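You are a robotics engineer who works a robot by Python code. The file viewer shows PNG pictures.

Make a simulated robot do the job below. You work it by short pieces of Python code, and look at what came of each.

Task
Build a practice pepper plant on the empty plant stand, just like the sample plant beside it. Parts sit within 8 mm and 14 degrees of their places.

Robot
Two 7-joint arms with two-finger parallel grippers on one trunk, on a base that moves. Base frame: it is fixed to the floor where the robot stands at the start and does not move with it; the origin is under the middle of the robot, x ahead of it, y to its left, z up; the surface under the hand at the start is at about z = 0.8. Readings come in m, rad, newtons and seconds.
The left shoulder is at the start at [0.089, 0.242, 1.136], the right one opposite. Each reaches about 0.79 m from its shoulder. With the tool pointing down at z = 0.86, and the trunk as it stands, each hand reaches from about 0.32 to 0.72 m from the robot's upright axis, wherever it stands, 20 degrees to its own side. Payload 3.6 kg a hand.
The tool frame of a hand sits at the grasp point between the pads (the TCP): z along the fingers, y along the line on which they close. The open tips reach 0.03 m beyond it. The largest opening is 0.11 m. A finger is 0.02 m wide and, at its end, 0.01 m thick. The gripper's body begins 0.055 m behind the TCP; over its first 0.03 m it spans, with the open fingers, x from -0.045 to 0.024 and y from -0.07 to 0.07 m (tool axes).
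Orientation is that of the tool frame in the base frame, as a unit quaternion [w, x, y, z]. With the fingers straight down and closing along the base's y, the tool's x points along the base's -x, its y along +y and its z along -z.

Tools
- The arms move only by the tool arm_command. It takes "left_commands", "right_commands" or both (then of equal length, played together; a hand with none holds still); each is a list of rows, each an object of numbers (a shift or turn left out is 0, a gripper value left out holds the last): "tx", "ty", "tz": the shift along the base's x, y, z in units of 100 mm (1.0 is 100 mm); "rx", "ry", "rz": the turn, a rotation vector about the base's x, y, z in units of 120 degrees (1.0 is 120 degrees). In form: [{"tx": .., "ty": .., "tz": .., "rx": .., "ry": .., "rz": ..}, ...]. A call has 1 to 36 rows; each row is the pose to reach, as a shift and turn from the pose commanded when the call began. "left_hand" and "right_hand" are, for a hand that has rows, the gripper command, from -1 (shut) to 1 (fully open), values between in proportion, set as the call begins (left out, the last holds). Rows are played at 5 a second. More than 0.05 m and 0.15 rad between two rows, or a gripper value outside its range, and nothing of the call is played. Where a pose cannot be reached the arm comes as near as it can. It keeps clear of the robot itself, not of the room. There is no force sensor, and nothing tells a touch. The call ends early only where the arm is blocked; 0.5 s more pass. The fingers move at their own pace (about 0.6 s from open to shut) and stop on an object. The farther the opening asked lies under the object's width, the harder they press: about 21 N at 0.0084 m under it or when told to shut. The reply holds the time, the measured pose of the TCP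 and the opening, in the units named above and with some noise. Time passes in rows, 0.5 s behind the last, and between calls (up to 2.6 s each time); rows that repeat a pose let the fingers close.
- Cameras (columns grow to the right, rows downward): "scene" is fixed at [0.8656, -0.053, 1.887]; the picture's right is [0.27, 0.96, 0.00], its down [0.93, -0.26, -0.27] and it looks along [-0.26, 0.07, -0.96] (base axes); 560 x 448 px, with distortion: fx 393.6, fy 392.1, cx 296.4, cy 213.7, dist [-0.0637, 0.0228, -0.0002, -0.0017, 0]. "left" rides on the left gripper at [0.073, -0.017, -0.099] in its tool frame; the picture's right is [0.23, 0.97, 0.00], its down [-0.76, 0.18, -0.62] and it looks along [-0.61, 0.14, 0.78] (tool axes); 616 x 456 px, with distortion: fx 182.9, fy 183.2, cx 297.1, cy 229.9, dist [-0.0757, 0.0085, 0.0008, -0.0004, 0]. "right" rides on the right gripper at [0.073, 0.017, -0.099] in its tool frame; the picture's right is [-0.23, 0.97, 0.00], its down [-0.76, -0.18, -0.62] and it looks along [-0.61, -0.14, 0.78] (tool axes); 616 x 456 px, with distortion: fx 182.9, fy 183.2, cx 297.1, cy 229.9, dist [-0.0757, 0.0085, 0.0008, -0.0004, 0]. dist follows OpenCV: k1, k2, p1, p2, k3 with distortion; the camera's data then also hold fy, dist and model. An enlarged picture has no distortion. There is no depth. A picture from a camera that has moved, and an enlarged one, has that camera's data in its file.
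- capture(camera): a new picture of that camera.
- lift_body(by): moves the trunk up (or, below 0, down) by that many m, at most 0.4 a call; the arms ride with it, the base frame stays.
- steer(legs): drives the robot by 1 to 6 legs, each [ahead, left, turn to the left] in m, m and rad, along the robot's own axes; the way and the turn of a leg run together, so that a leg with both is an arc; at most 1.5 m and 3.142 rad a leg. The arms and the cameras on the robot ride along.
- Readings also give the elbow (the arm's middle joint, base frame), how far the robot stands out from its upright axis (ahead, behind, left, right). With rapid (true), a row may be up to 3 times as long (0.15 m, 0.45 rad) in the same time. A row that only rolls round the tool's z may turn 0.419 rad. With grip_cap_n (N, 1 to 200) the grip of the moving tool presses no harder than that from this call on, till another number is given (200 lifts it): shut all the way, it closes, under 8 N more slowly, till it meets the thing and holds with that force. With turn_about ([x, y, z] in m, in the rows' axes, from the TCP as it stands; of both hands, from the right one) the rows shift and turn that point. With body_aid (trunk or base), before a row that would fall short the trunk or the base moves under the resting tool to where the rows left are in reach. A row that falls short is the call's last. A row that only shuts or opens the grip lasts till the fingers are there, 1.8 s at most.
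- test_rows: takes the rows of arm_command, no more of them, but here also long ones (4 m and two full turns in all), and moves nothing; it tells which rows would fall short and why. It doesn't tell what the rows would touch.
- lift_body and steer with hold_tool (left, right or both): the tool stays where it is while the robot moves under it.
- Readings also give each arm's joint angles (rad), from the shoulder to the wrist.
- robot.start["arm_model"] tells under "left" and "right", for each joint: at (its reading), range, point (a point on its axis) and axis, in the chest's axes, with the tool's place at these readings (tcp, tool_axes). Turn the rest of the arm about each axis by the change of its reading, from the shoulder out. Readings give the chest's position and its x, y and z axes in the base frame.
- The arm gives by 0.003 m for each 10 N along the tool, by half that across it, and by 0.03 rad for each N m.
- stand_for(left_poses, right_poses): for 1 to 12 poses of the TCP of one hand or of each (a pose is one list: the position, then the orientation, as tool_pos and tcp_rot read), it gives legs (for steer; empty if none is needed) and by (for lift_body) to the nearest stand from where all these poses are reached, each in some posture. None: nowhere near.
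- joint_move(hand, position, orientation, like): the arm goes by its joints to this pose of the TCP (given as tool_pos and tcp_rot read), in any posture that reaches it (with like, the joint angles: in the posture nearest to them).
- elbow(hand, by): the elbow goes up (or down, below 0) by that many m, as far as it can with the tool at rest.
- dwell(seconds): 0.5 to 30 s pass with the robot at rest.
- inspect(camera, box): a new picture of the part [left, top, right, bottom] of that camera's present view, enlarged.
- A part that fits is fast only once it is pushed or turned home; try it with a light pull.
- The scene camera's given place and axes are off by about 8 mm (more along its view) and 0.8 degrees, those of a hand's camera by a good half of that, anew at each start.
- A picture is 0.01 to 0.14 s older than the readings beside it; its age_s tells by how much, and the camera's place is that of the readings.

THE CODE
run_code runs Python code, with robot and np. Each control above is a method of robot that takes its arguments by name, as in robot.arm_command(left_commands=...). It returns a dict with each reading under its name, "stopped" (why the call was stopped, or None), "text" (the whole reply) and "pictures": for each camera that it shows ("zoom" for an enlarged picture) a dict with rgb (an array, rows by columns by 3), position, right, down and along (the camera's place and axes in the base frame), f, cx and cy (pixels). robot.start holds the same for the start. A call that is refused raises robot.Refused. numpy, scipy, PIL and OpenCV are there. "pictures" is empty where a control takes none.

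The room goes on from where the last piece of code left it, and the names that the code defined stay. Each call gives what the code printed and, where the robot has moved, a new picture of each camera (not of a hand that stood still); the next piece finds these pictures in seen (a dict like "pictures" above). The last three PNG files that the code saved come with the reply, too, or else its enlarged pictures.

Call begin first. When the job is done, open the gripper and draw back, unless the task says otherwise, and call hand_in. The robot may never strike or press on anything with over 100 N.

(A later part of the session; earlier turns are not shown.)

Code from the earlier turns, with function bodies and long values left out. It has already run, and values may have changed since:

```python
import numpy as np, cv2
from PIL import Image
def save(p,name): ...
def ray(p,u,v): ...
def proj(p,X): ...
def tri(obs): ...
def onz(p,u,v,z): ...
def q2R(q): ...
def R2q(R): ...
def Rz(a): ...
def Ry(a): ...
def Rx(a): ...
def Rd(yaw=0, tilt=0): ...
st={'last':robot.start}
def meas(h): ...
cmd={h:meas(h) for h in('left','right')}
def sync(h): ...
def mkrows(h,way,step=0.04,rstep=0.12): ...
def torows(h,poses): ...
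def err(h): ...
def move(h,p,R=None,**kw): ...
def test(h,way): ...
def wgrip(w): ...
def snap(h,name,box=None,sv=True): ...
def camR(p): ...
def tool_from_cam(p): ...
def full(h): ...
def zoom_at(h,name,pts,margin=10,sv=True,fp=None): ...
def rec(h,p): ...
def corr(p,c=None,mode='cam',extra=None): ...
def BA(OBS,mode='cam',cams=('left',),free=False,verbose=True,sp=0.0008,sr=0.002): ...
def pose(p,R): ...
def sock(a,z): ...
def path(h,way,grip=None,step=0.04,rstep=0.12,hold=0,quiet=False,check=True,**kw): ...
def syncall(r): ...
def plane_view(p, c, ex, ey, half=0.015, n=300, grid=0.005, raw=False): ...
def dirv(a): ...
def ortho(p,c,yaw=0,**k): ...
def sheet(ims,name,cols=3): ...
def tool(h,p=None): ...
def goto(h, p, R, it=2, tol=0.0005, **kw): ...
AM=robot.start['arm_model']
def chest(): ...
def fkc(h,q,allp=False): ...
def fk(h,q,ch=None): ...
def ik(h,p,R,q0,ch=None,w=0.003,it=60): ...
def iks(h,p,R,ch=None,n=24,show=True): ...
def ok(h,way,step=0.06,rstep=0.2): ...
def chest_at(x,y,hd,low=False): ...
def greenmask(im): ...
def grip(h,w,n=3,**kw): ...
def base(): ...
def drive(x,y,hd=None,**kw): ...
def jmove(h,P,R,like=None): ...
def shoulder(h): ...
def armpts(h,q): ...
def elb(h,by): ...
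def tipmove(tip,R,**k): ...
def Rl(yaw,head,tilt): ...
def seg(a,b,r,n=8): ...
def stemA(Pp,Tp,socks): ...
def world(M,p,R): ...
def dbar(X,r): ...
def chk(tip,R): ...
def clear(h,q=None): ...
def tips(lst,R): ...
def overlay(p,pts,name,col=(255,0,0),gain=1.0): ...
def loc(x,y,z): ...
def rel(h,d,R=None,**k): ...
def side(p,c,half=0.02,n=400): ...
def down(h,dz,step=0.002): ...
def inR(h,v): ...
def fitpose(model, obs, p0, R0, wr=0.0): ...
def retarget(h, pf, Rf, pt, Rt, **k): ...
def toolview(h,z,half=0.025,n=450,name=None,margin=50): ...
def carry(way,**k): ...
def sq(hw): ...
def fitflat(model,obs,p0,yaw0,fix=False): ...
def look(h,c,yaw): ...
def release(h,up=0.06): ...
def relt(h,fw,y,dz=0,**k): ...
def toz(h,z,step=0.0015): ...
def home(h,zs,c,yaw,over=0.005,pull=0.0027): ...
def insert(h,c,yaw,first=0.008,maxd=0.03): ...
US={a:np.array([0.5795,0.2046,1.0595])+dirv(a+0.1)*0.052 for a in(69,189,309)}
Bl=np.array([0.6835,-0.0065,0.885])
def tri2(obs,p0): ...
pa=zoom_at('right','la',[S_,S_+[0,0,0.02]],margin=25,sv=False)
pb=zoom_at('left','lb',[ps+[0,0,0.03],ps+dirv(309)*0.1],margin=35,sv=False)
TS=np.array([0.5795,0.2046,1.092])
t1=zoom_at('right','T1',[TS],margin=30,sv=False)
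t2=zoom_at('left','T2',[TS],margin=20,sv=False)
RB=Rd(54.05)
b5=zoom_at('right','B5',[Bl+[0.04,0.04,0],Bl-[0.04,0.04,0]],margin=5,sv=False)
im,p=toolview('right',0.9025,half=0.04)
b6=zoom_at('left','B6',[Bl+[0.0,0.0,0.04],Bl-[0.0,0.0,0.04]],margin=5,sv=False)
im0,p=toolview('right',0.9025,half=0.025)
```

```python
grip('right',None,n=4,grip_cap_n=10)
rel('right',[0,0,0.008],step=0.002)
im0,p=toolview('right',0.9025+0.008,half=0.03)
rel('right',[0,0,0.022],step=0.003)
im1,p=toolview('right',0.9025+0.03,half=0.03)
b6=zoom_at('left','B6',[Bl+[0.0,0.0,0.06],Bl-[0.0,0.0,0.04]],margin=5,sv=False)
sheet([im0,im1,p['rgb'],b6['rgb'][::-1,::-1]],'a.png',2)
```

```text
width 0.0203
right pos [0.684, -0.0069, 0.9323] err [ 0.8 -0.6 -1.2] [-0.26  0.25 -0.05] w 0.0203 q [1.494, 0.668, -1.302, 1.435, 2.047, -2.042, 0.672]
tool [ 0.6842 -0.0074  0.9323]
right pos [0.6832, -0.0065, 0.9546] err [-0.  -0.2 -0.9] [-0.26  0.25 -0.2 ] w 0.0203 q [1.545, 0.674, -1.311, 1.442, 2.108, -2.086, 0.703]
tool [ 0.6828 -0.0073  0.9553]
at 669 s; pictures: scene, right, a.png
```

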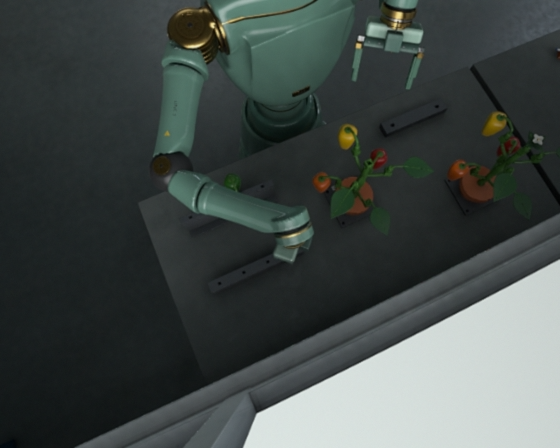

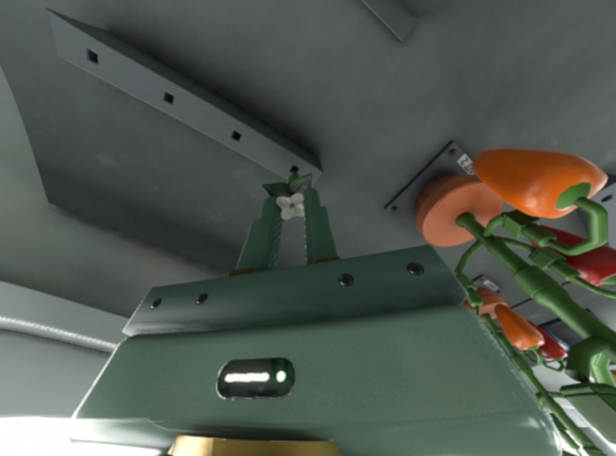

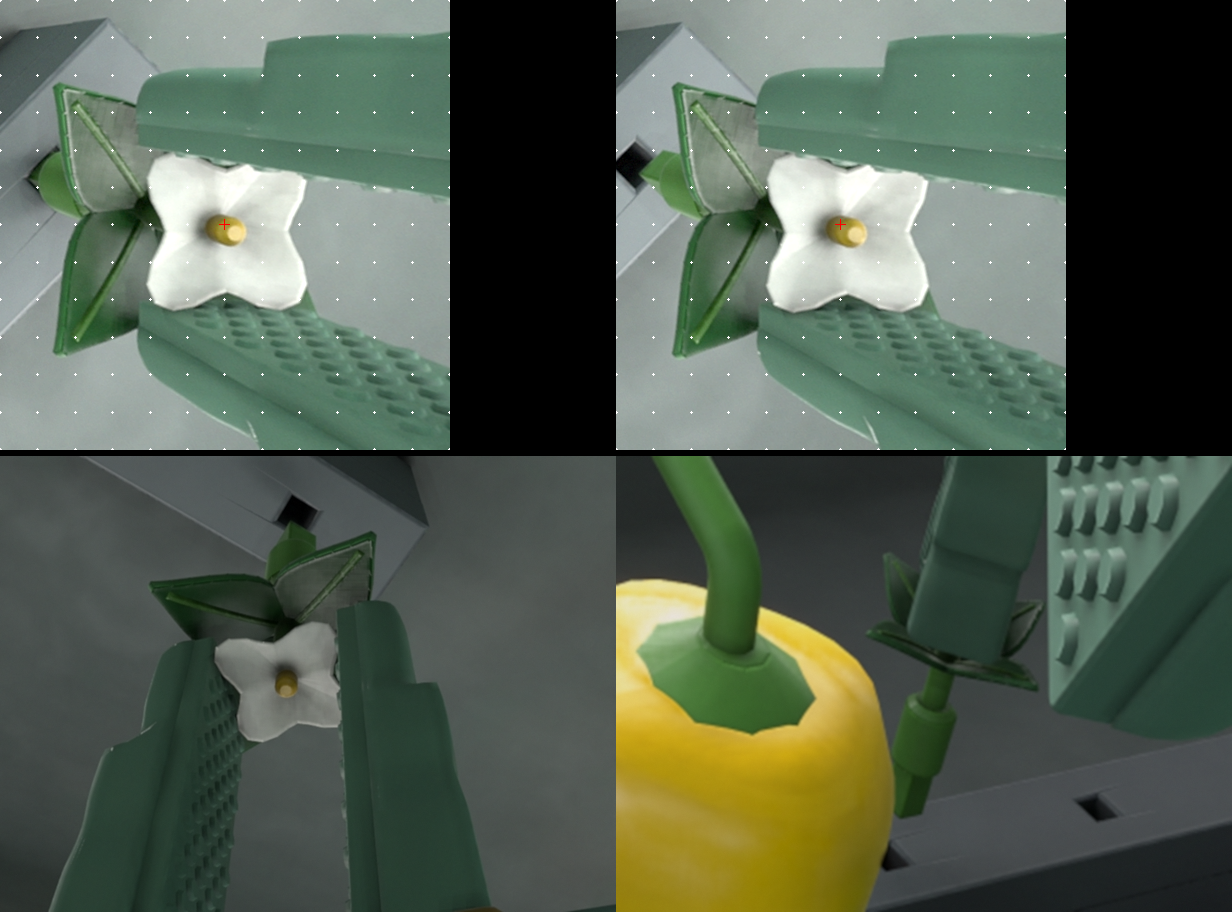

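```python
TS=np.array([0.5790,0.2040,1.0915])
way=[([0.69,-0.04,1.02],RB),([0.68,-0.04,1.15],RB),([0.65,0.02,1.22],RB),([0.579,0.204,1.225],RB)]
test('right',way+[([0.579,0.204,1.16],RB)])
path('right',way,step=0.02)
path('right',[([0.579,0.204,1.196],RB)],step=0.008)
pa=zoom_at('right','la',[TS,TS+[0,0,0.02]],margin=25,sv=False)
pb=zoom_at('left','lb',[TS-[0,0,0.015],TS+[0,0,0.05]],margin=10,sv=False)
Image.fromarray(pa['rgb']).save('a.png');Image.fromarray(pb['rgb']).save('b.png')
for q in (pa,pb):
    print({n:proj(corr(q),TS+Rz(9)@np.array(v)).round(0).tolist() for n,v in sq(0.0076).items()})
    print({n:proj(corr(q),TS+[0,0,0.018]+Rz(9)@np.array(v)).round(0).tolist() for n,v in sq(0.0035).items()})
```

```text
right hand would fall short: row 7, 8, 9, 10, 11 (row 7: joint 5 at its end (1 is at the shoulder); short by 0.013 m and 0.0 rad; another posture of the arm reaches the last pose; with body_aid the robot looks for a place from which the rows are in reach)
Traceback (most recent call last):
  File "code165", line 4, in <module>
    path('right',way,step=0.02)
    ~~~~^^^^^^^^^^^^^^^^^^^^^^^
  File "code17", line 9, in path
    if 'every row is in reach' not in t: raise RuntimeError(t)
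                                         ^^^^^^^^^^^^^^^^^^^^^
RuntimeError: right hand would fall short: row 16, 17, 18, 19, 20, 21, 22, 23, 24, 25, 26 (row 16: joint 5 at its end (1 is at the shoulder); short by 0.018 m and 0.0 rad; another posture of the arm reaches the last pose; with body_aid the robot looks for a place from which the rows are in reach)
at 669 s; pictures: scene
```

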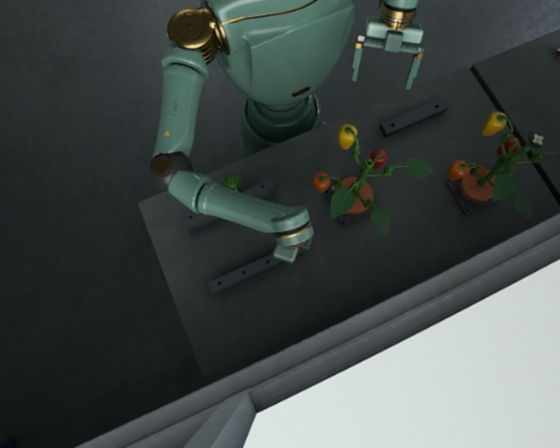

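```python
print(np.array(AM['right']['range']))
for z in (1.16,1.19,1.20):
    print(z); iks('right',[0.579,0.204,z],RB)
print(robot.stand_for(right_poses=[[0.579,0.204,1.215]+R2q(RB),[0.579,0.204,1.16]+R2q(RB)])['text'])
for z in (1.19,1.2):
    test('right',[([0.69,-0.04,1.02],RB),([0.68,-0.04,1.12],RB),([0.65,0.02,1.17],RB),([0.6,0.1,z],RB),([0.579,0.204,z],RB),([0.579,0.204,1.16],RB)])
print(st['last']['text'][-900:])
```

```text
[[-1.15192  2.96706]
 [-0.40143  2.56563]
 [-2.56563  2.56563]
 [ 0.03491  2.51327]
 [-2.86234  2.86234]
 [-2.86234  2.86234]
 [-3.00197  3.00197]]
1.16
  q [ 2.15  0.15 -1.56  1.26  2.71 -2.2   1.18] margin 0.15 elbow [ 0.49 -0.06  1.28]
  q [ 2.25  0.15 -1.71  1.26 -1.76  2.05  2.81] margin 0.2 elbow [ 0.48 -0.06  1.31]
1.19
  q [ 2.21  0.13 -1.56  1.18  2.8  -2.27  1.18] margin 0.06 elbow [ 0.48 -0.06  1.3 ]
  q [ 2.31  0.12 -1.73  1.18 -1.75  2.12  2.72] margin 0.28 elbow [ 0.47 -0.06  1.32]
1.2
  q [ 2.23  0.12 -1.56  1.15  2.83 -2.3   1.18] margin 0.03 elbow [ 0.48 -0.05  1.31]
  q [ 2.73 -0.15 -2.53  1.15 -2.83 -1.72  0.4 ] margin 0.03 elbow [ 0.38 -0.    1.4 ]
  q [ 2.33  0.11 -1.73  1.15 -1.74  2.14  2.69] margin 0.31 elbow [ 0.46 -0.05  1.33]
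legs: [[0.075, 0.0, 0.0]]
by: 0.1
every row is in reach
every row is in reach
t: 669.2
left_tool_pos: [0.4109, 0.2807, 1.1747]
left_tcp_rot: [0.251, 0.211, 0.943, -0.058]
left_gripper_width: 0.1095
left_joint angles: [2.527, 0.761, -1.635, 2.353, 2.295, -1.443, 1.422]
left_elbow: [0.2437, 0.5961, 1.3308]
right_tool_pos: [0.6832, -0.0065, 0.9546]
right_tcp_rot: [-0.003, -0.453, 0.892, -0.001]
right_gripper_width: 0.0203
right_joint angles: [1.545, 0.674, -1.311, 1.442, 2.108, -2.086, 0.703]
right_elbow: [0.4907, -0.2206, 1.1177]
right joints allow a turn about the tool's z of: [2.443, -4.014]
trunk travel left (down, up): [-0.277, 0.486]
robot x, y, heading: [0.0823, 0.1171, 0.193]
stands out: [0.626, 0.275, 0.499, 0.488]
chest position: [0.1381, 0.1324, 1.1629]
chest axes: [[0.9666, 0.1924, -0.1695], [-0.1952, 0.9808, 0.0], [0.1662, 0.0331, 0.9855]]
at 669 s; pictures: scene
```

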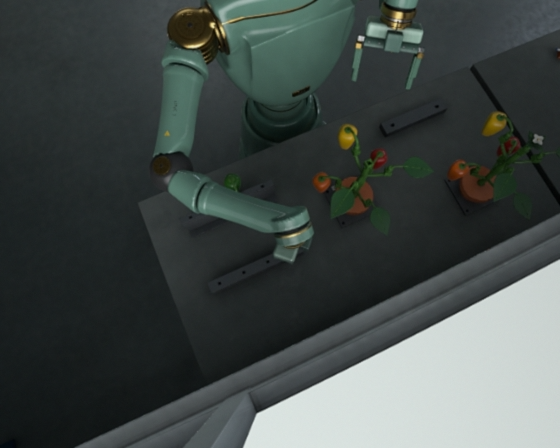

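```python
path('right',[([0.68,-0.04,1.01],RB),([0.65,-0.06,1.06],RB)],step=0.02)
r=robot.lift_body(by=0.07); syncall(r); print(r['text'])
print(cmd)
way=[([0.64,-0.04,1.19],RB),([0.62,0.05,1.225],RB),([0.579,0.204,1.225],RB)]
test('right',way+[([0.579,0.204,1.155],RB)])
```

```text
right pos [0.6498, -0.0602, 1.0595] err [-0.2 -0.2 -0.5] [-0.16  0.31 -0.2 ] w 0.0203 q [1.806, 0.864, -1.381, 1.614, 2.456, -2.285, 0.848]
t: 672.7
left_tool_pos: [0.4104, 0.2803, 1.2447]
left_tcp_rot: [0.254, 0.209, 0.943, -0.057]
left_gripper_width: 0.1095
left_joint angles: [2.389, 0.761, -1.607, 2.304, 2.258, -1.48, 1.398]
left_elbow: [0.2337, 0.5964, 1.3898]
right_tool_pos: [0.6522, -0.0608, 1.1291]
right_tcp_rot: [0.002, -0.454, 0.891, 0.002]
right_gripper_width: 0.0203
right_joint angles: [1.861, 0.824, -1.564, 1.511, 2.416, -2.121, 0.682]
right_elbow: [0.447, -0.2634, 1.2744]
trunk travel left (down, up): [-0.347, 0.416]
robot x, y, heading: [0.0824, 0.1171, 0.193]
stands out: [0.583, 0.275, 0.498, 0.517]
chest position: [0.1169, 0.1288, 1.2332]
chest axes: [[0.9748, 0.1941, -0.1099], [-0.1952, 0.9808, 0.0001], [0.1078, 0.0213, 0.9939]]
{'left': (array([0.4104, 0.2803, 1.2447]), array([[-0.78375629,  0.42283613,  0.45490184],
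       [ 0.36496435,  0.90620519, -0.2135256 ],
       [-0.50252075, -0.00132908, -0.86456413]])), 'right': (array([ 0.6522, -0.0608,  1.1291]), array([[-0.58776206, -0.80903195,  0.00174799],
       [-0.80901595,  0.58776206,  0.00537997],
       [-0.00537997,  0.00174799, -0.999984  ]]))}
every row is in reach
at 673 s; pictures: scene, right, left
```

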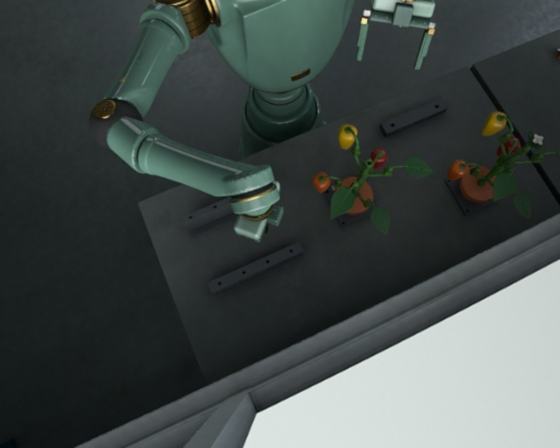

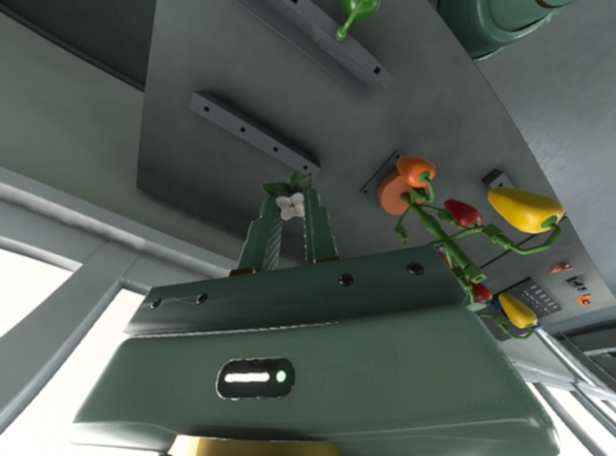

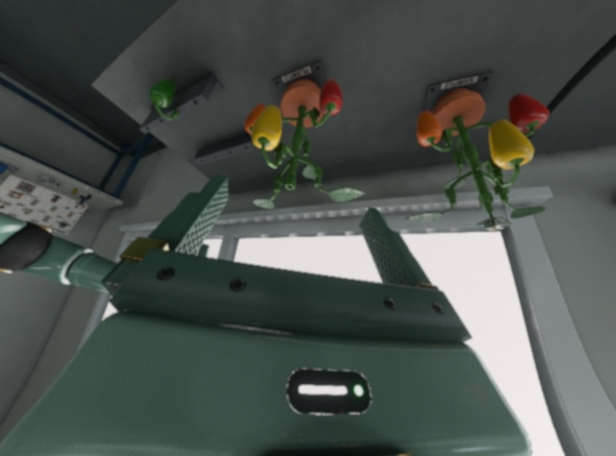

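```python
path('left',[([0.42,0.30,1.20],Rd(-30,30))],step=0.03)
path('right',way,step=0.02)
path('right',[([0.579,0.204,1.196],RB)],step=0.008)
pa=zoom_at('right','la',[TS,TS+[0,0,0.02]],margin=25,sv=False)
pb=zoom_at('left','lb',[TS-[0,0,0.015],TS+[0,0,0.05]],margin=10,sv=False)
Image.fromarray(pa['rgb']).save('a.png');Image.fromarray(pb['rgb']).save('b.png')
for q in (pa,pb):
    print({n:proj(corr(q),TS+Rz(9)@np.array(v)).round(0).tolist() for n,v in sq(0.0076).items()})
    print({n:proj(corr(q),TS+[0,0,0.018]+Rz(9)@np.array(v)).round(0).tolist() for n,v in sq(0.0035).items()})
```

```text
left pos [0.4197, 0.2997, 1.2006] err [-0.3 -0.3  0.6] [-0.24  0.21  0.18] w 0.1095 q [2.241, 0.85, -1.628, 2.36, 2.117, -1.426, 1.26]
right pos [0.577, 0.2046, 1.2263] err [-2.   0.6  1.3] [-0.26 -0.   -0.3 ] w 0.0203 q [2.124, 0.11, -1.66, 1.154, 2.723, -2.131, 1.044]
right pos [0.5783, 0.2022, 1.1963] err [-0.7 -1.8  0.3] [-0.36 -0.05 -0.15] w 0.0203 q [2.068, 0.136, -1.66, 1.223, 2.639, -2.061, 1.038]
{'c': [289.0, 196.0], 'im': [271.0, 122.0], 'ip': [362.0, 179.0], 'om': [218.0, 213.0], 'op': [307.0, 265.0]}
{'c': [287.0, 243.0], 'im': [278.0, 208.0], 'ip': [323.0, 235.0], 'om': [252.0, 251.0], 'op': [296.0, 277.0]}
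{'c': [329.0, 134.0], 'im': [279.0, 121.0], 'ip': [341.0, 111.0], 'om': [317.0, 155.0], 'op': [378.0, 146.0]}
{'c': [316.0, 210.0], 'im': [293.0, 204.0], 'ip': [322.0, 200.0], 'om': [311.0, 219.0], 'op': [339.0, 216.0]}
at 678 s; pictures: scene, right, left, a.png, b.png
```

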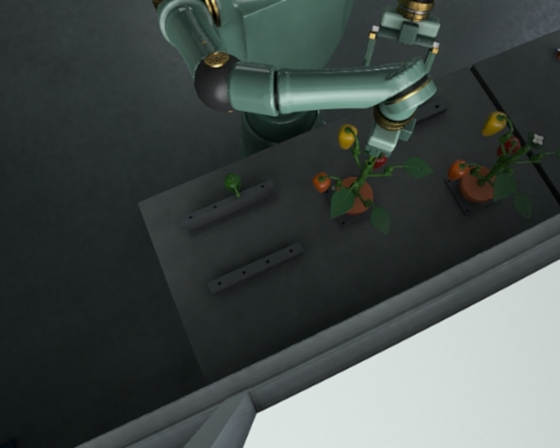

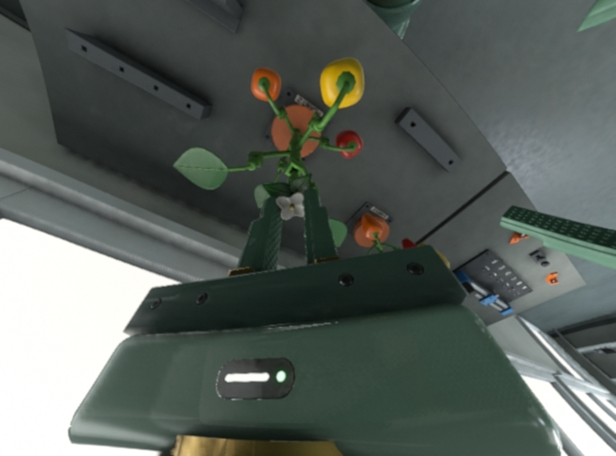

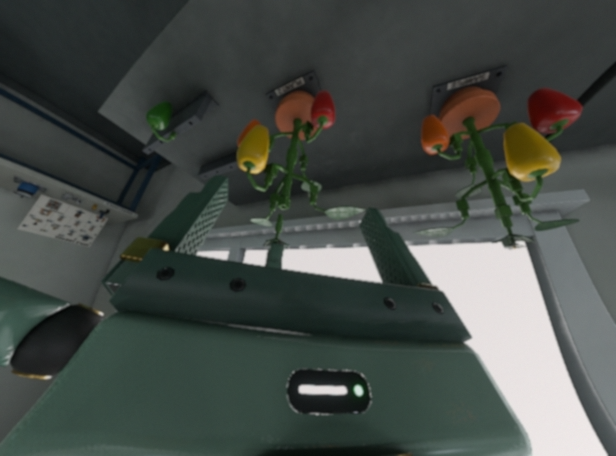

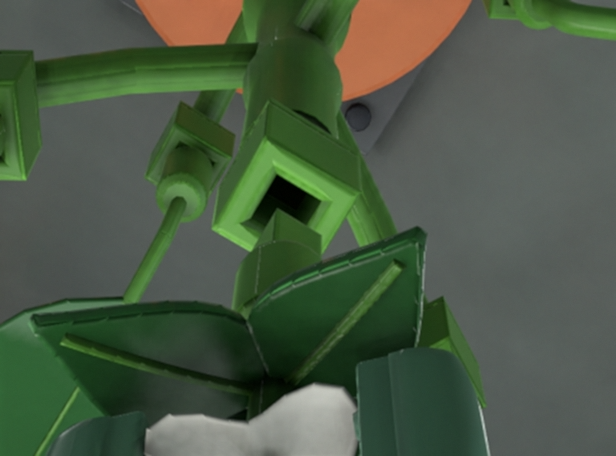

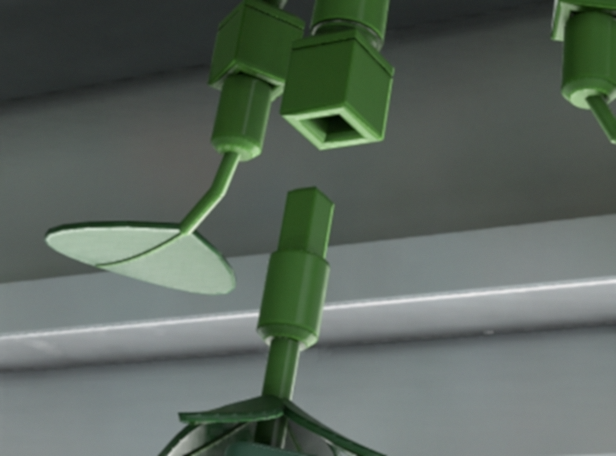

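```python
ps,_=fitflat(sq(0.0076),[(pa,'im',267,136),(pa,'ip',361,194),(pa,'om',212,229),(pb,'im',281,115),(pb,'ip',343,106),(pb,'om',320,150),(pb,'op',383,140)],TS,9,fix=True)
pp,_=fitflat(sq(0.0035),[(pa,'im',278,209),(pa,'ip',322,236),(pb,'im',288,191),(pb,'ip',315,186),(pb,'op',334,205)],TS+[0,0,0.017],9,fix=True)
d=ps+[0,0,0.0035]-pp; print(d)
rel('right',d,step=0.003)
sheet(look('right',ps,54),'a.png',2)
```

```text
p [0.581  0.2047 1.0899] yaw 9.0 res [-0.5 -3.2 -4.9 -5.5  2.4 -7.2  6.6  3.7  6.3  2.7  5.1  2.8  2.4  4. ]
p [0.5792 0.2038 1.1074] yaw 9.0 res [-1.6 -7.  -1.5 -7.3  5.8  4.5  7.6  5.7  6.1  1.9]
[ 0.00177772  0.00096463 -0.01395477]
right pos [0.5798, 0.2055, 1.1821] err [-1.   0.5  0.1] [-0.31  0.1  -0.15] w 0.0203 q [2.039, 0.138, -1.662, 1.236, 2.599, -2.035, 1.031]
at 680 s; pictures: scene, right, a.png
```

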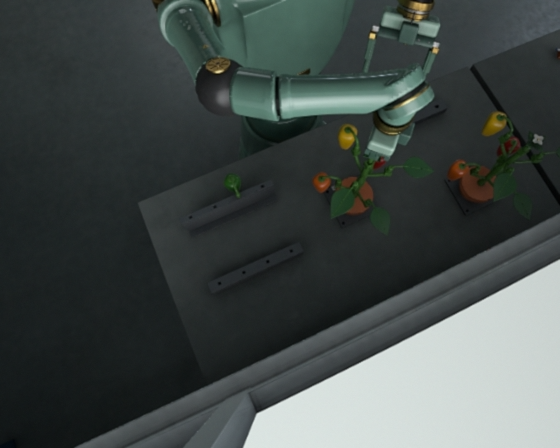

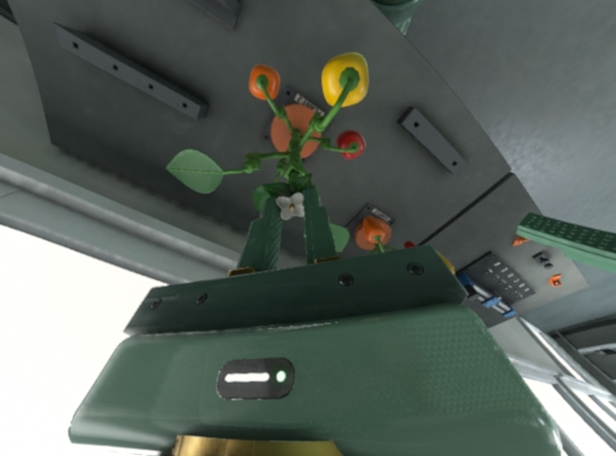

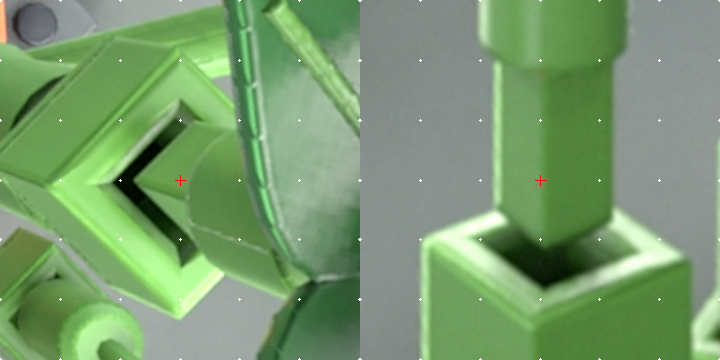

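```python
down('right',0.006,step=0.0015); ims=look('right',ps,54)
down('right',0.004,step=0.0015); ims+=look('right',ps,54)
sheet(ims,'a.png',2)
```

```text
cmd z 1.1760 tool [0.5804 0.2048 1.1762] tool-cmd [-0.4 -0.1  0.1] meas-cmd [-0.2  0.7 -0.9] rot [-0.56  0.04 -0.2 ] w 0.0203
cmd z 1.1720 tool [0.5779 0.2051 1.1729] tool-cmd [-2.9  0.2  0.9] meas-cmd [-1.9 -0.5  1. ] rot [-0.44  0.   -0.23] w 0.0203
at 682 s; pictures: scene, right, a.png
```

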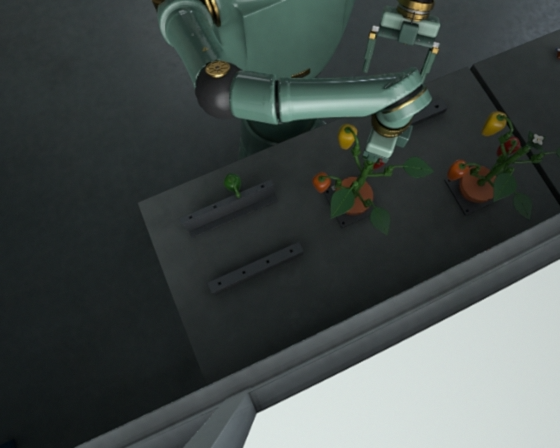

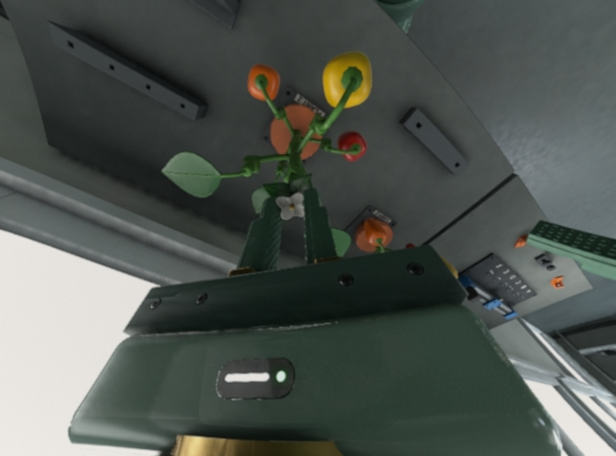

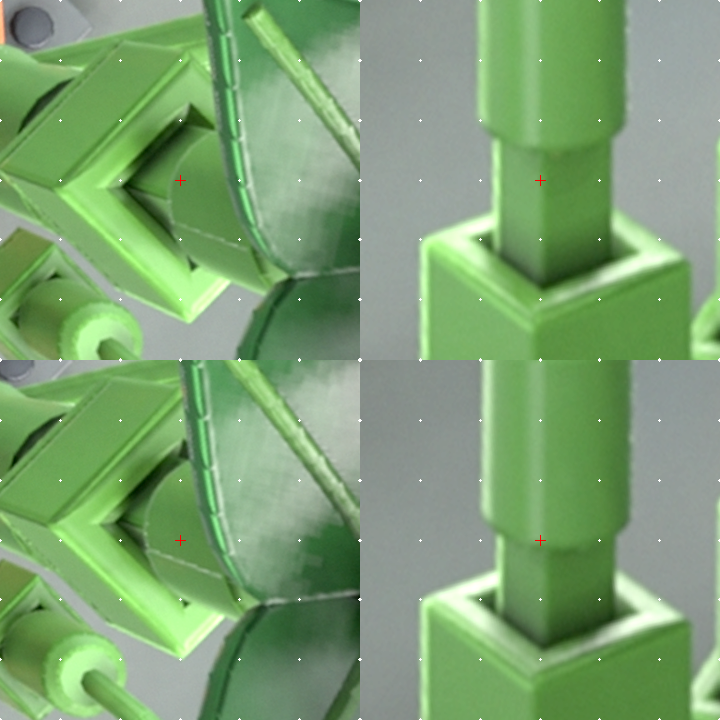

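```python
down('right',0.005,step=0.0015); ims=look('right',ps,54)
down('right',0.003,step=0.0015); down('right',0.003,step=0.0015); ims+=look('right',ps,54)
sheet(ims,'a.png',2)
im0,p=toolview('right',cmd['right'][0][2]-0.02,half=0.03); Image.fromarray(p['rgb']).save('b.png')
```

```text
cmd z 1.1670 tool [0.579  0.2052 1.1676] tool-cmd [-1.8  0.2  0.6] meas-cmd [-2.4 -0.7  0.4] rot [-0.48  0.28 -0.21] w 0.0203
cmd z 1.1640 tool [0.5786 0.204  1.1651] tool-cmd [-2.2 -1.   1. ] meas-cmd [-1.7  0.3  2. ] rot [-0.47  0.44 -0.31] w 0.0203
cmd z 1.1610 tool [0.5787 0.2046 1.165 ] tool-cmd [-2.1 -0.4  4. ] meas-cmd [-1.9 -0.2  5. ] rot [-0.28  0.34 -0.26] w 0.0203
tool [0.5787 0.2046 1.165 ]
at 684 s; pictures: scene, right, a.png, b.png
```

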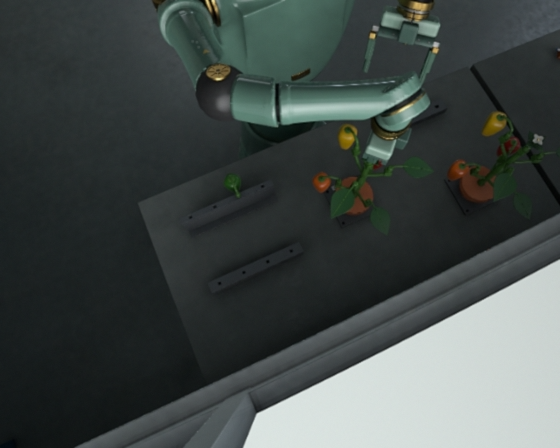

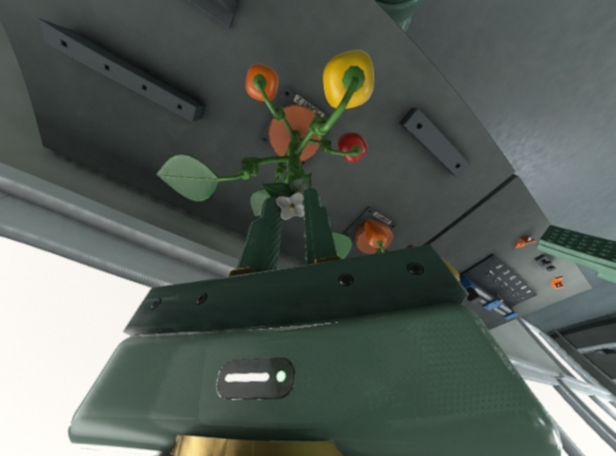

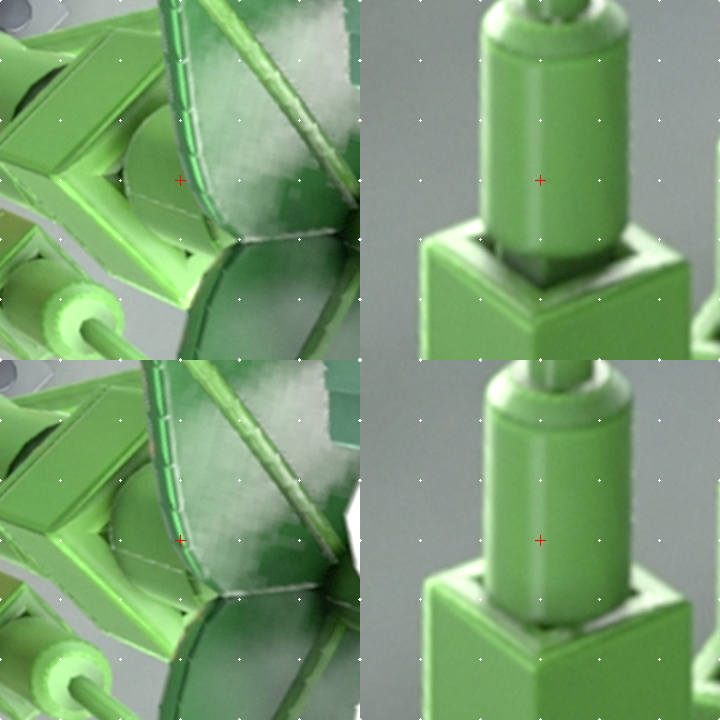

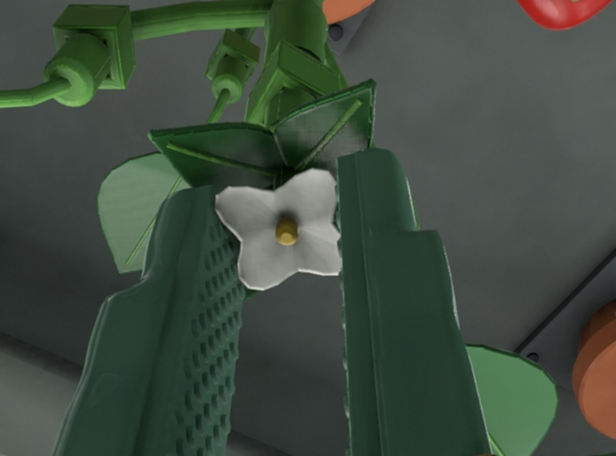

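```python
toz('right',1.165)
grip('right',0.025,n=4); grip('right',0.032,n=3)
rel('right',[0,0,0.06],step=0.008)
pb=zoom_at('left','lb',[TS-[0,0,0.02],TS+[0,0,0.06]],margin=15,sv=False)
pa=zoom_at('right','la',[TS+[0,0,0.05],TS],margin=35,sv=False)
sheet([pb['rgb'][::-1,::-1],pa['rgb']],'a.png',2)
```

```text
cmd z 1.1650 tool [0.5783 0.2047 1.1646] tool-cmd [-2.5 -0.3 -0.4] meas-cmd [-1.6 -0.1  1.3] rot [-0.4   0.41 -0.22] w 0.0203
width 0.0251
width 0.0322
right pos [0.5789, 0.2046, 1.2257] err [-1.9 -0.4  0.7] [-0.36 -0.05 -0.15] w 0.0322 q [2.121, 0.108, -1.662, 1.145, 2.721, -2.131, 1.037]
at 689 s; pictures: scene, right, a.png
```

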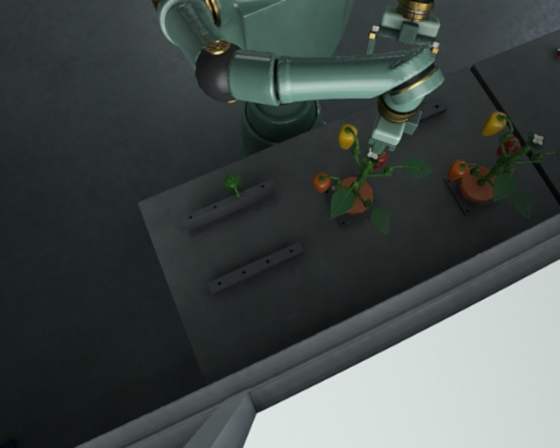

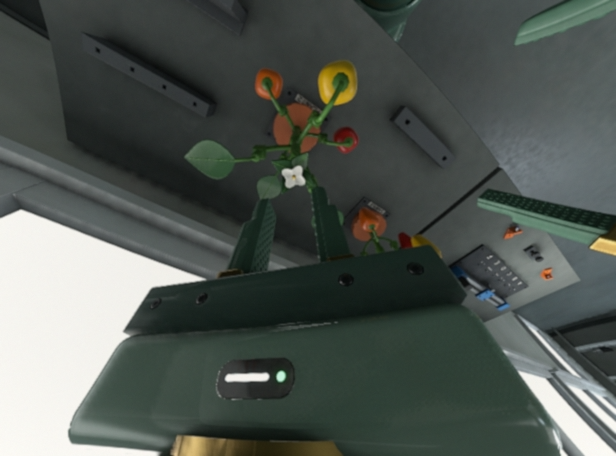

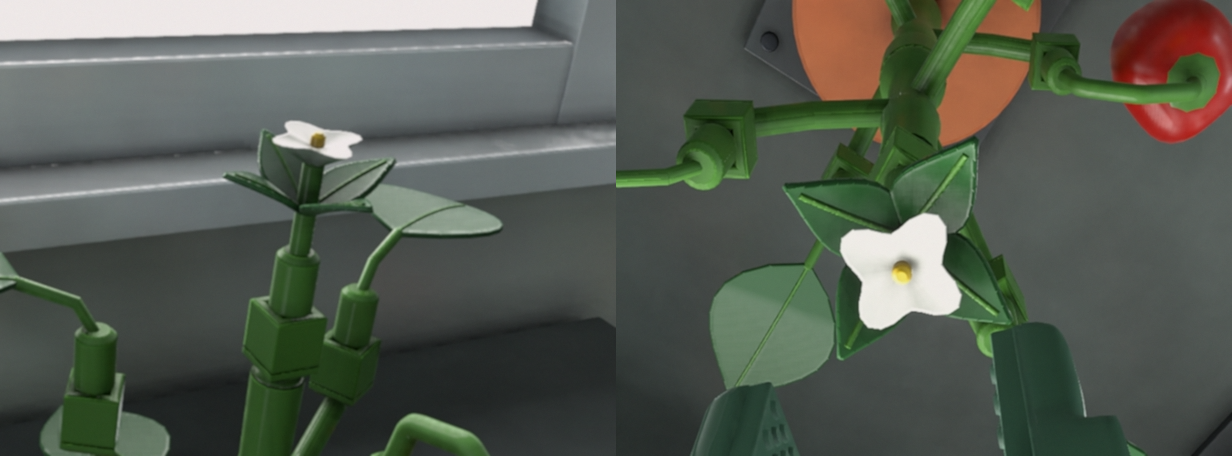

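```python
path('right',[([0.54,0.10,1.235],Rd(45)),([0.46,-0.10,1.22],Rd(30,10)),([0.42,-0.18,1.18],Rd(20,15))],step=0.03,grip=None)
C1=np.array([0.579,0.2046,0]); C2=np.array([0.643,0.568,0])
def cmpview(off,R,tag):
    out=[]
    for C in (C1,C2):
        P=C+np.array(off)
        path('left',[(P,R)],step=0.035,quiet=True)
        pts=[C+[0,0,0.82],C+[0,0,1.16]]+[C+dirv(a)*0.15+[0,0,1.08] for a in (69,309)]+[C+dirv(189)*0.12+[0,0,1.0]]
        out.append(zoom_at('left',tag+str(len(out)),pts,margin=10,sv=False))
    return out
for off,R in [([-0.16,0.04,1.25],Rd(-10,22))]:
    print(ok('left',[(C1+off,R),(C2+off,R)]))
oA=cmpview([-0.16,0.04,1.25],Rd(-10,22),'FA')
sheet([o['rgb'][::-1,::-1] for o in oA],'a.png',2)
```

```text
right pos [0.4172, -0.1801, 1.1799] err [-2.8 -0.1 -0.1] [-0.19  0.37  0.32] w 0.0322 q [2.513, 1.688, -1.721, 2.485, 2.775, -2.344, 1.578]
True
at 697 s; pictures: scene, right, left, a.png
```

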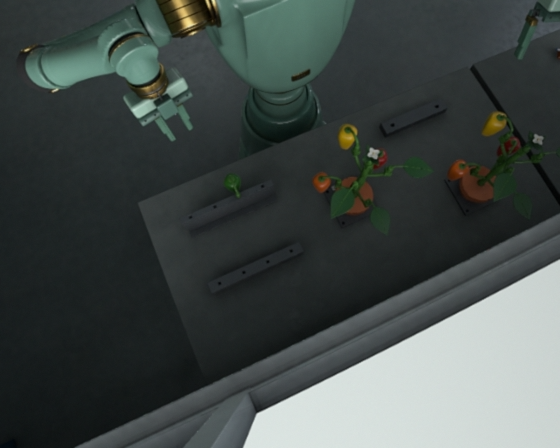

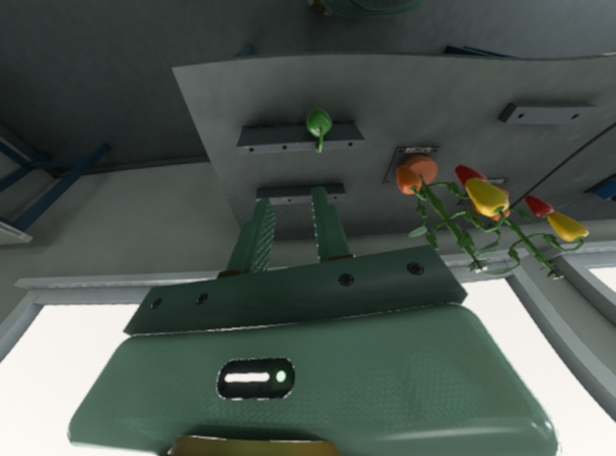

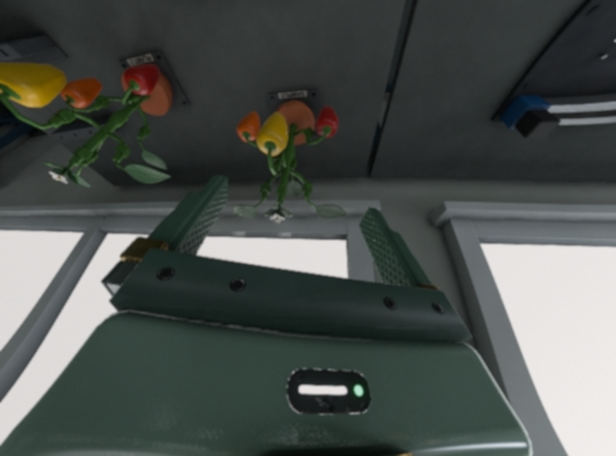

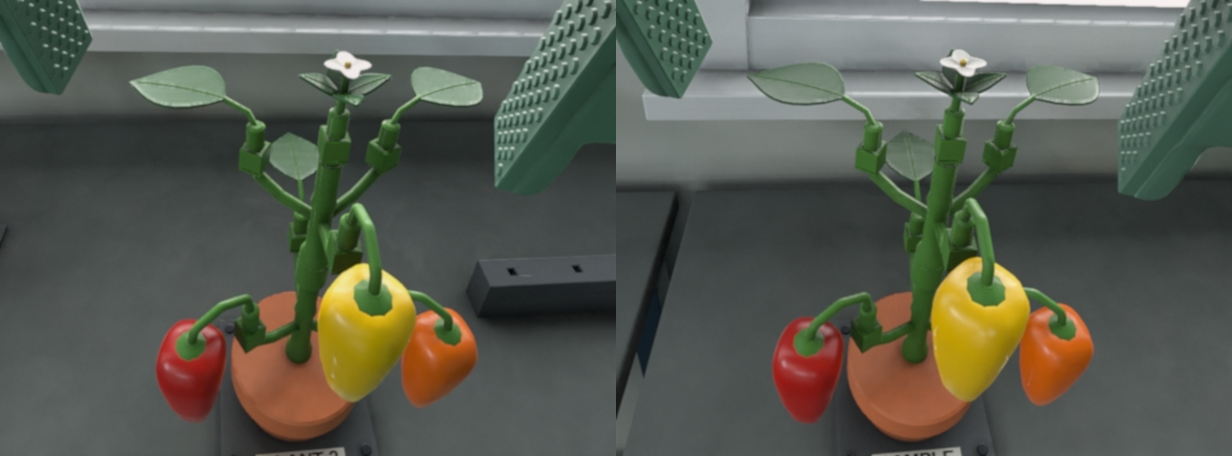

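```python
cands=[([0.0,0.02,1.25],Rd(-10,0)),([-0.02,0.03,1.245],Rl(-30,0,8)),([-0.03,0.06,1.245],Rd(-45,10)),([-0.06,0.12,1.245],Rd(-55,22))]
for off,R in cands:
    print(off,ok('left',[(C2+off,R),(C1+off,R)]))
```

```text
[0.0, 0.02, 1.25] False
[-0.02, 0.03, 1.245] True
[-0.03, 0.06, 1.245] False
[-0.06, 0.12, 1.245] False
at 697 s; pictures: scene
```

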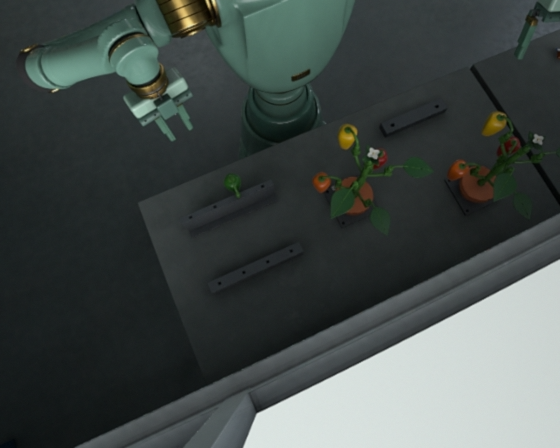

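```python
off,R=cands[1]; oB=[None,None]
for k,C in ((1,C2),(0,C1)):
    path('left',[(C+np.array(off),R)],step=0.03)
    pts=[C+[0,0,0.82],C+[0,0,1.16]]+[C+dirv(a)*0.155+[0,0,1.08] for a in (69,309)]+[C+dirv(189)*0.13+[0,0,1.07]]
    oB[k]=zoom_at('left','FB%d'%k,pts,margin=5,sv=False)
sheet([o['rgb'][::-1,::-1] for o in oB],'a.png',2)
sheet([o['rgb'] for o in oB+oA],'b.png',2)
```

```text
left pos [0.6202, 0.5999, 1.2449] err [-2.8  1.9 -0.1] [0.05 0.27 0.15] w 0.1095 q [2.091, 0.485, -1.735, 0.572, 2.524, -2.185, 0.136]
left pos [0.5597, 0.2346, 1.2443] err [ 0.7  0.  -0.7] [0.19 0.35 0.16] w 0.1095 q [2.262, 0.178, -1.759, 1.337, 2.639, -1.894, 1.009]
at 702 s; pictures: scene, left, a.png, b.png
```

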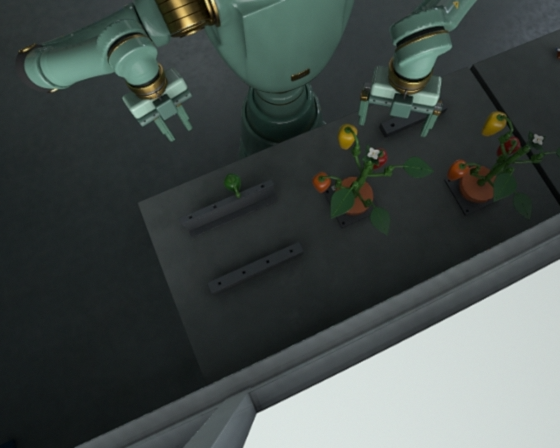

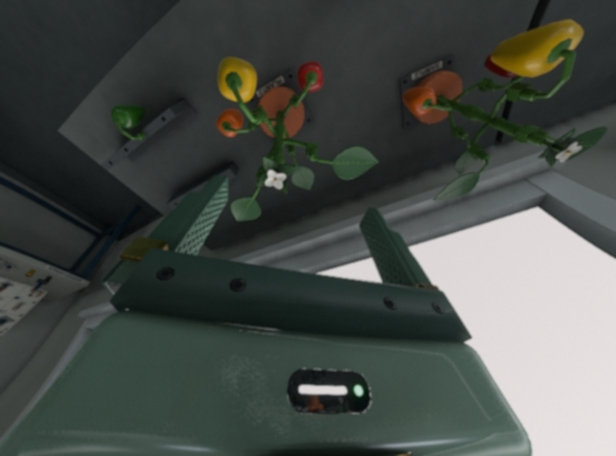

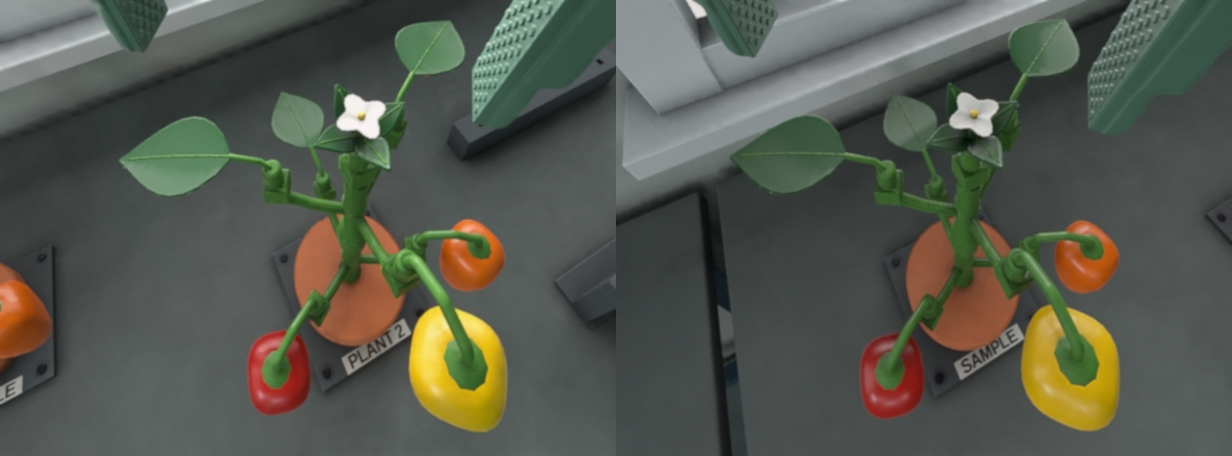

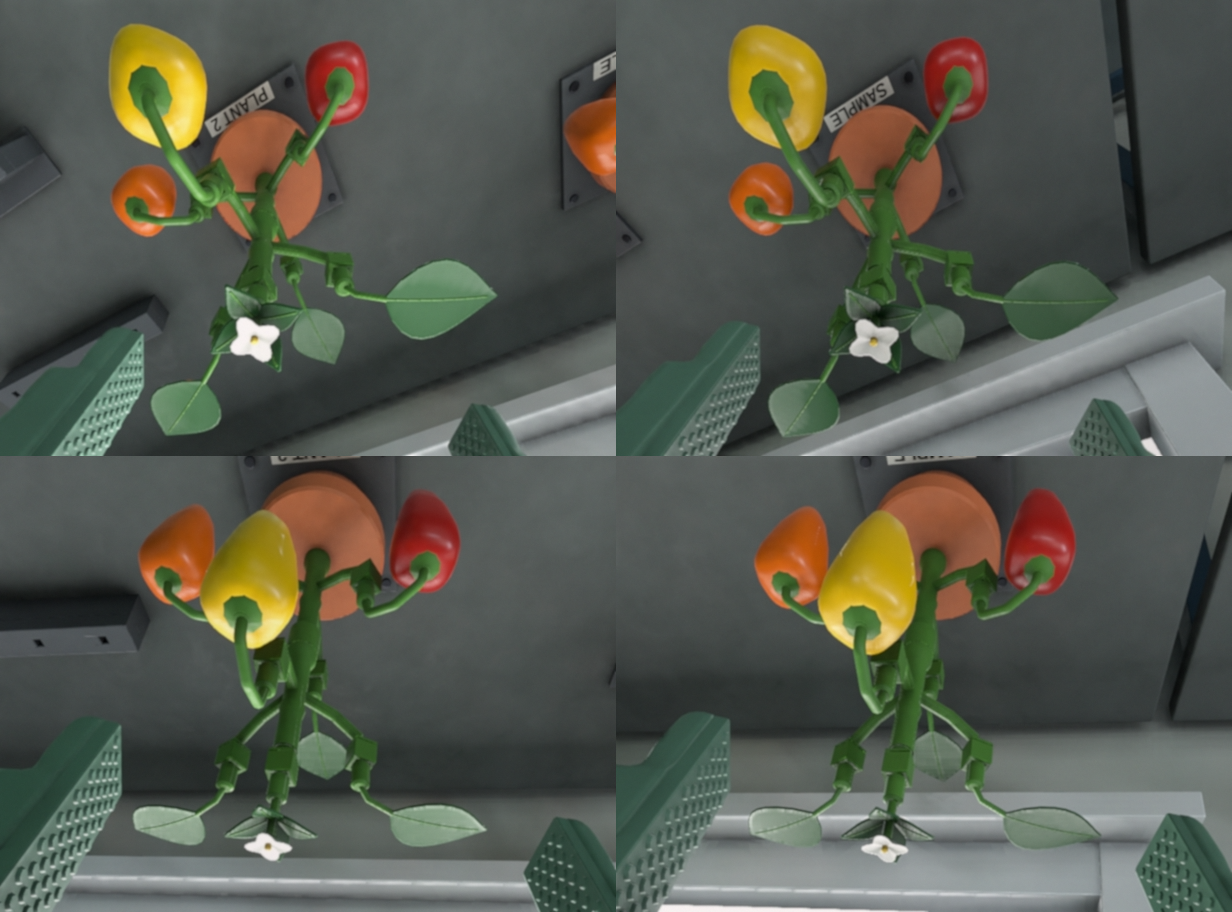

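```python
lm={'stem foot':[(265,181),(316,101),(268,177),(316,102)],
'yellow':[(149,89),(242,157),(154,92),(245,164)],
'red':[(339,86),(425,110),(342,83),(423,113)],
'orange':[(135,206),(168,123),(139,205),(168,127)],
'leaf69 tip':[(496,295),(486,373),(501,297),(485,379)],
'leaf309 tip':[(166,435),(134,355),(167,436),(134,357)],
'leaf9 tip':[(334,363),(328,323),(335,360),(327,325)],
'blossom':[(256,340),(268,391),(257,342),(268,393)]}
D={}
for n,(b0,a0,b1_,a1) in lm.items():
    x0,r0=tri2([(oB[0],*b0),(oA[0],*a0)],C1+[0,0,1.0]); x1,r1=tri2([(oB[1],*b1_),(oA[1],*a1)],C2+[0,0,1.0])
    D[n]=(x0-C1)-(x1-C2)
    print('%-12s'%n,(x0-C1).round(4),(x1-C2).round(4),'diff mm',(D[n]*1000).round(1),'rel foot %.1f'%(1000*np.linalg.norm(D[n]-D['stem foot'])),'res',np.abs(r0).max().round(1),np.abs(r1).max().round(1))
path('left',[([0.47,0.30,1.245],Rd(-25,20)),([0.42,0.36,1.23],Rd(-30,28))],step=0.03)
ims=[]
for c in [np.array([0.579,0.2046,0.944])+dirv(a)*0.052 for a in (129,249,9)]+[US[189],US[69],US[309]]:
    q=zoom_at('left','z',[c-[0,0,0.02],c+[0,0,0.03]],margin=8,sv=False); ims.append(side(q,c+[0,0,0.005],half=0.025,n=360))
sheet(ims,'a.png',3)
```

```text
stem foot    [-0.004  -0.0021  0.8581] [-0.004  -0.0009  0.862 ] diff mm [ 0.  -1.1 -3.9] rel foot 0.0 res 1.0 2.0
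yellow       [-0.0995 -0.0171  1.0762] [-0.0975 -0.0153  1.0777] diff mm [-1.9 -1.8 -1.6] rel foot 3.1 res 0.7 2.9
red          [-0.0626  0.076   0.9589] [-0.0624  0.0755  0.9631] diff mm [-0.1  0.5 -4.3] rel foot 1.7 res 0.1 2.1
orange       [-0.0395 -0.0924  0.9621] [-0.0374 -0.0911  0.9637] diff mm [-2.1 -1.3 -1.6] rel foot 3.1 res 0.2 2.1
leaf69 tip   [0.055  0.1431 1.0721] [0.0536 0.1417 1.0788] diff mm [ 1.4  1.4 -6.8] rel foot 4.1 res 0.8 1.1
leaf309 tip  [ 0.125  -0.1414  1.0373] [ 0.1233 -0.1386  1.0423] diff mm [ 1.7 -2.8 -5. ] rel foot 2.6 res 2.4 2.4
leaf9 tip    [0.1518 0.0217 0.9569] [0.1414 0.022  0.9703] diff mm [ 10.5  -0.4 -13.4] rel foot 14.1 res 0.0 0.5
blossom      [ 1.1000e-03 -1.1000e-03  1.1402e+00] [ 1.2000e-03 -6.0000e-04  1.1415e+00] diff mm [-0.1 -0.5 -1.3] rel foot 2.7 res 0.9 1.5
left pos [0.4193, 0.3576, 1.2306] err [-0.7 -2.4  0.6] [-0.03  0.08 -0.01] w 0.1095 q [2.33, 1.009, -1.648, 2.272, 2.328, -1.539, 1.042]
at 704 s; pictures: scene, left, a.png
```

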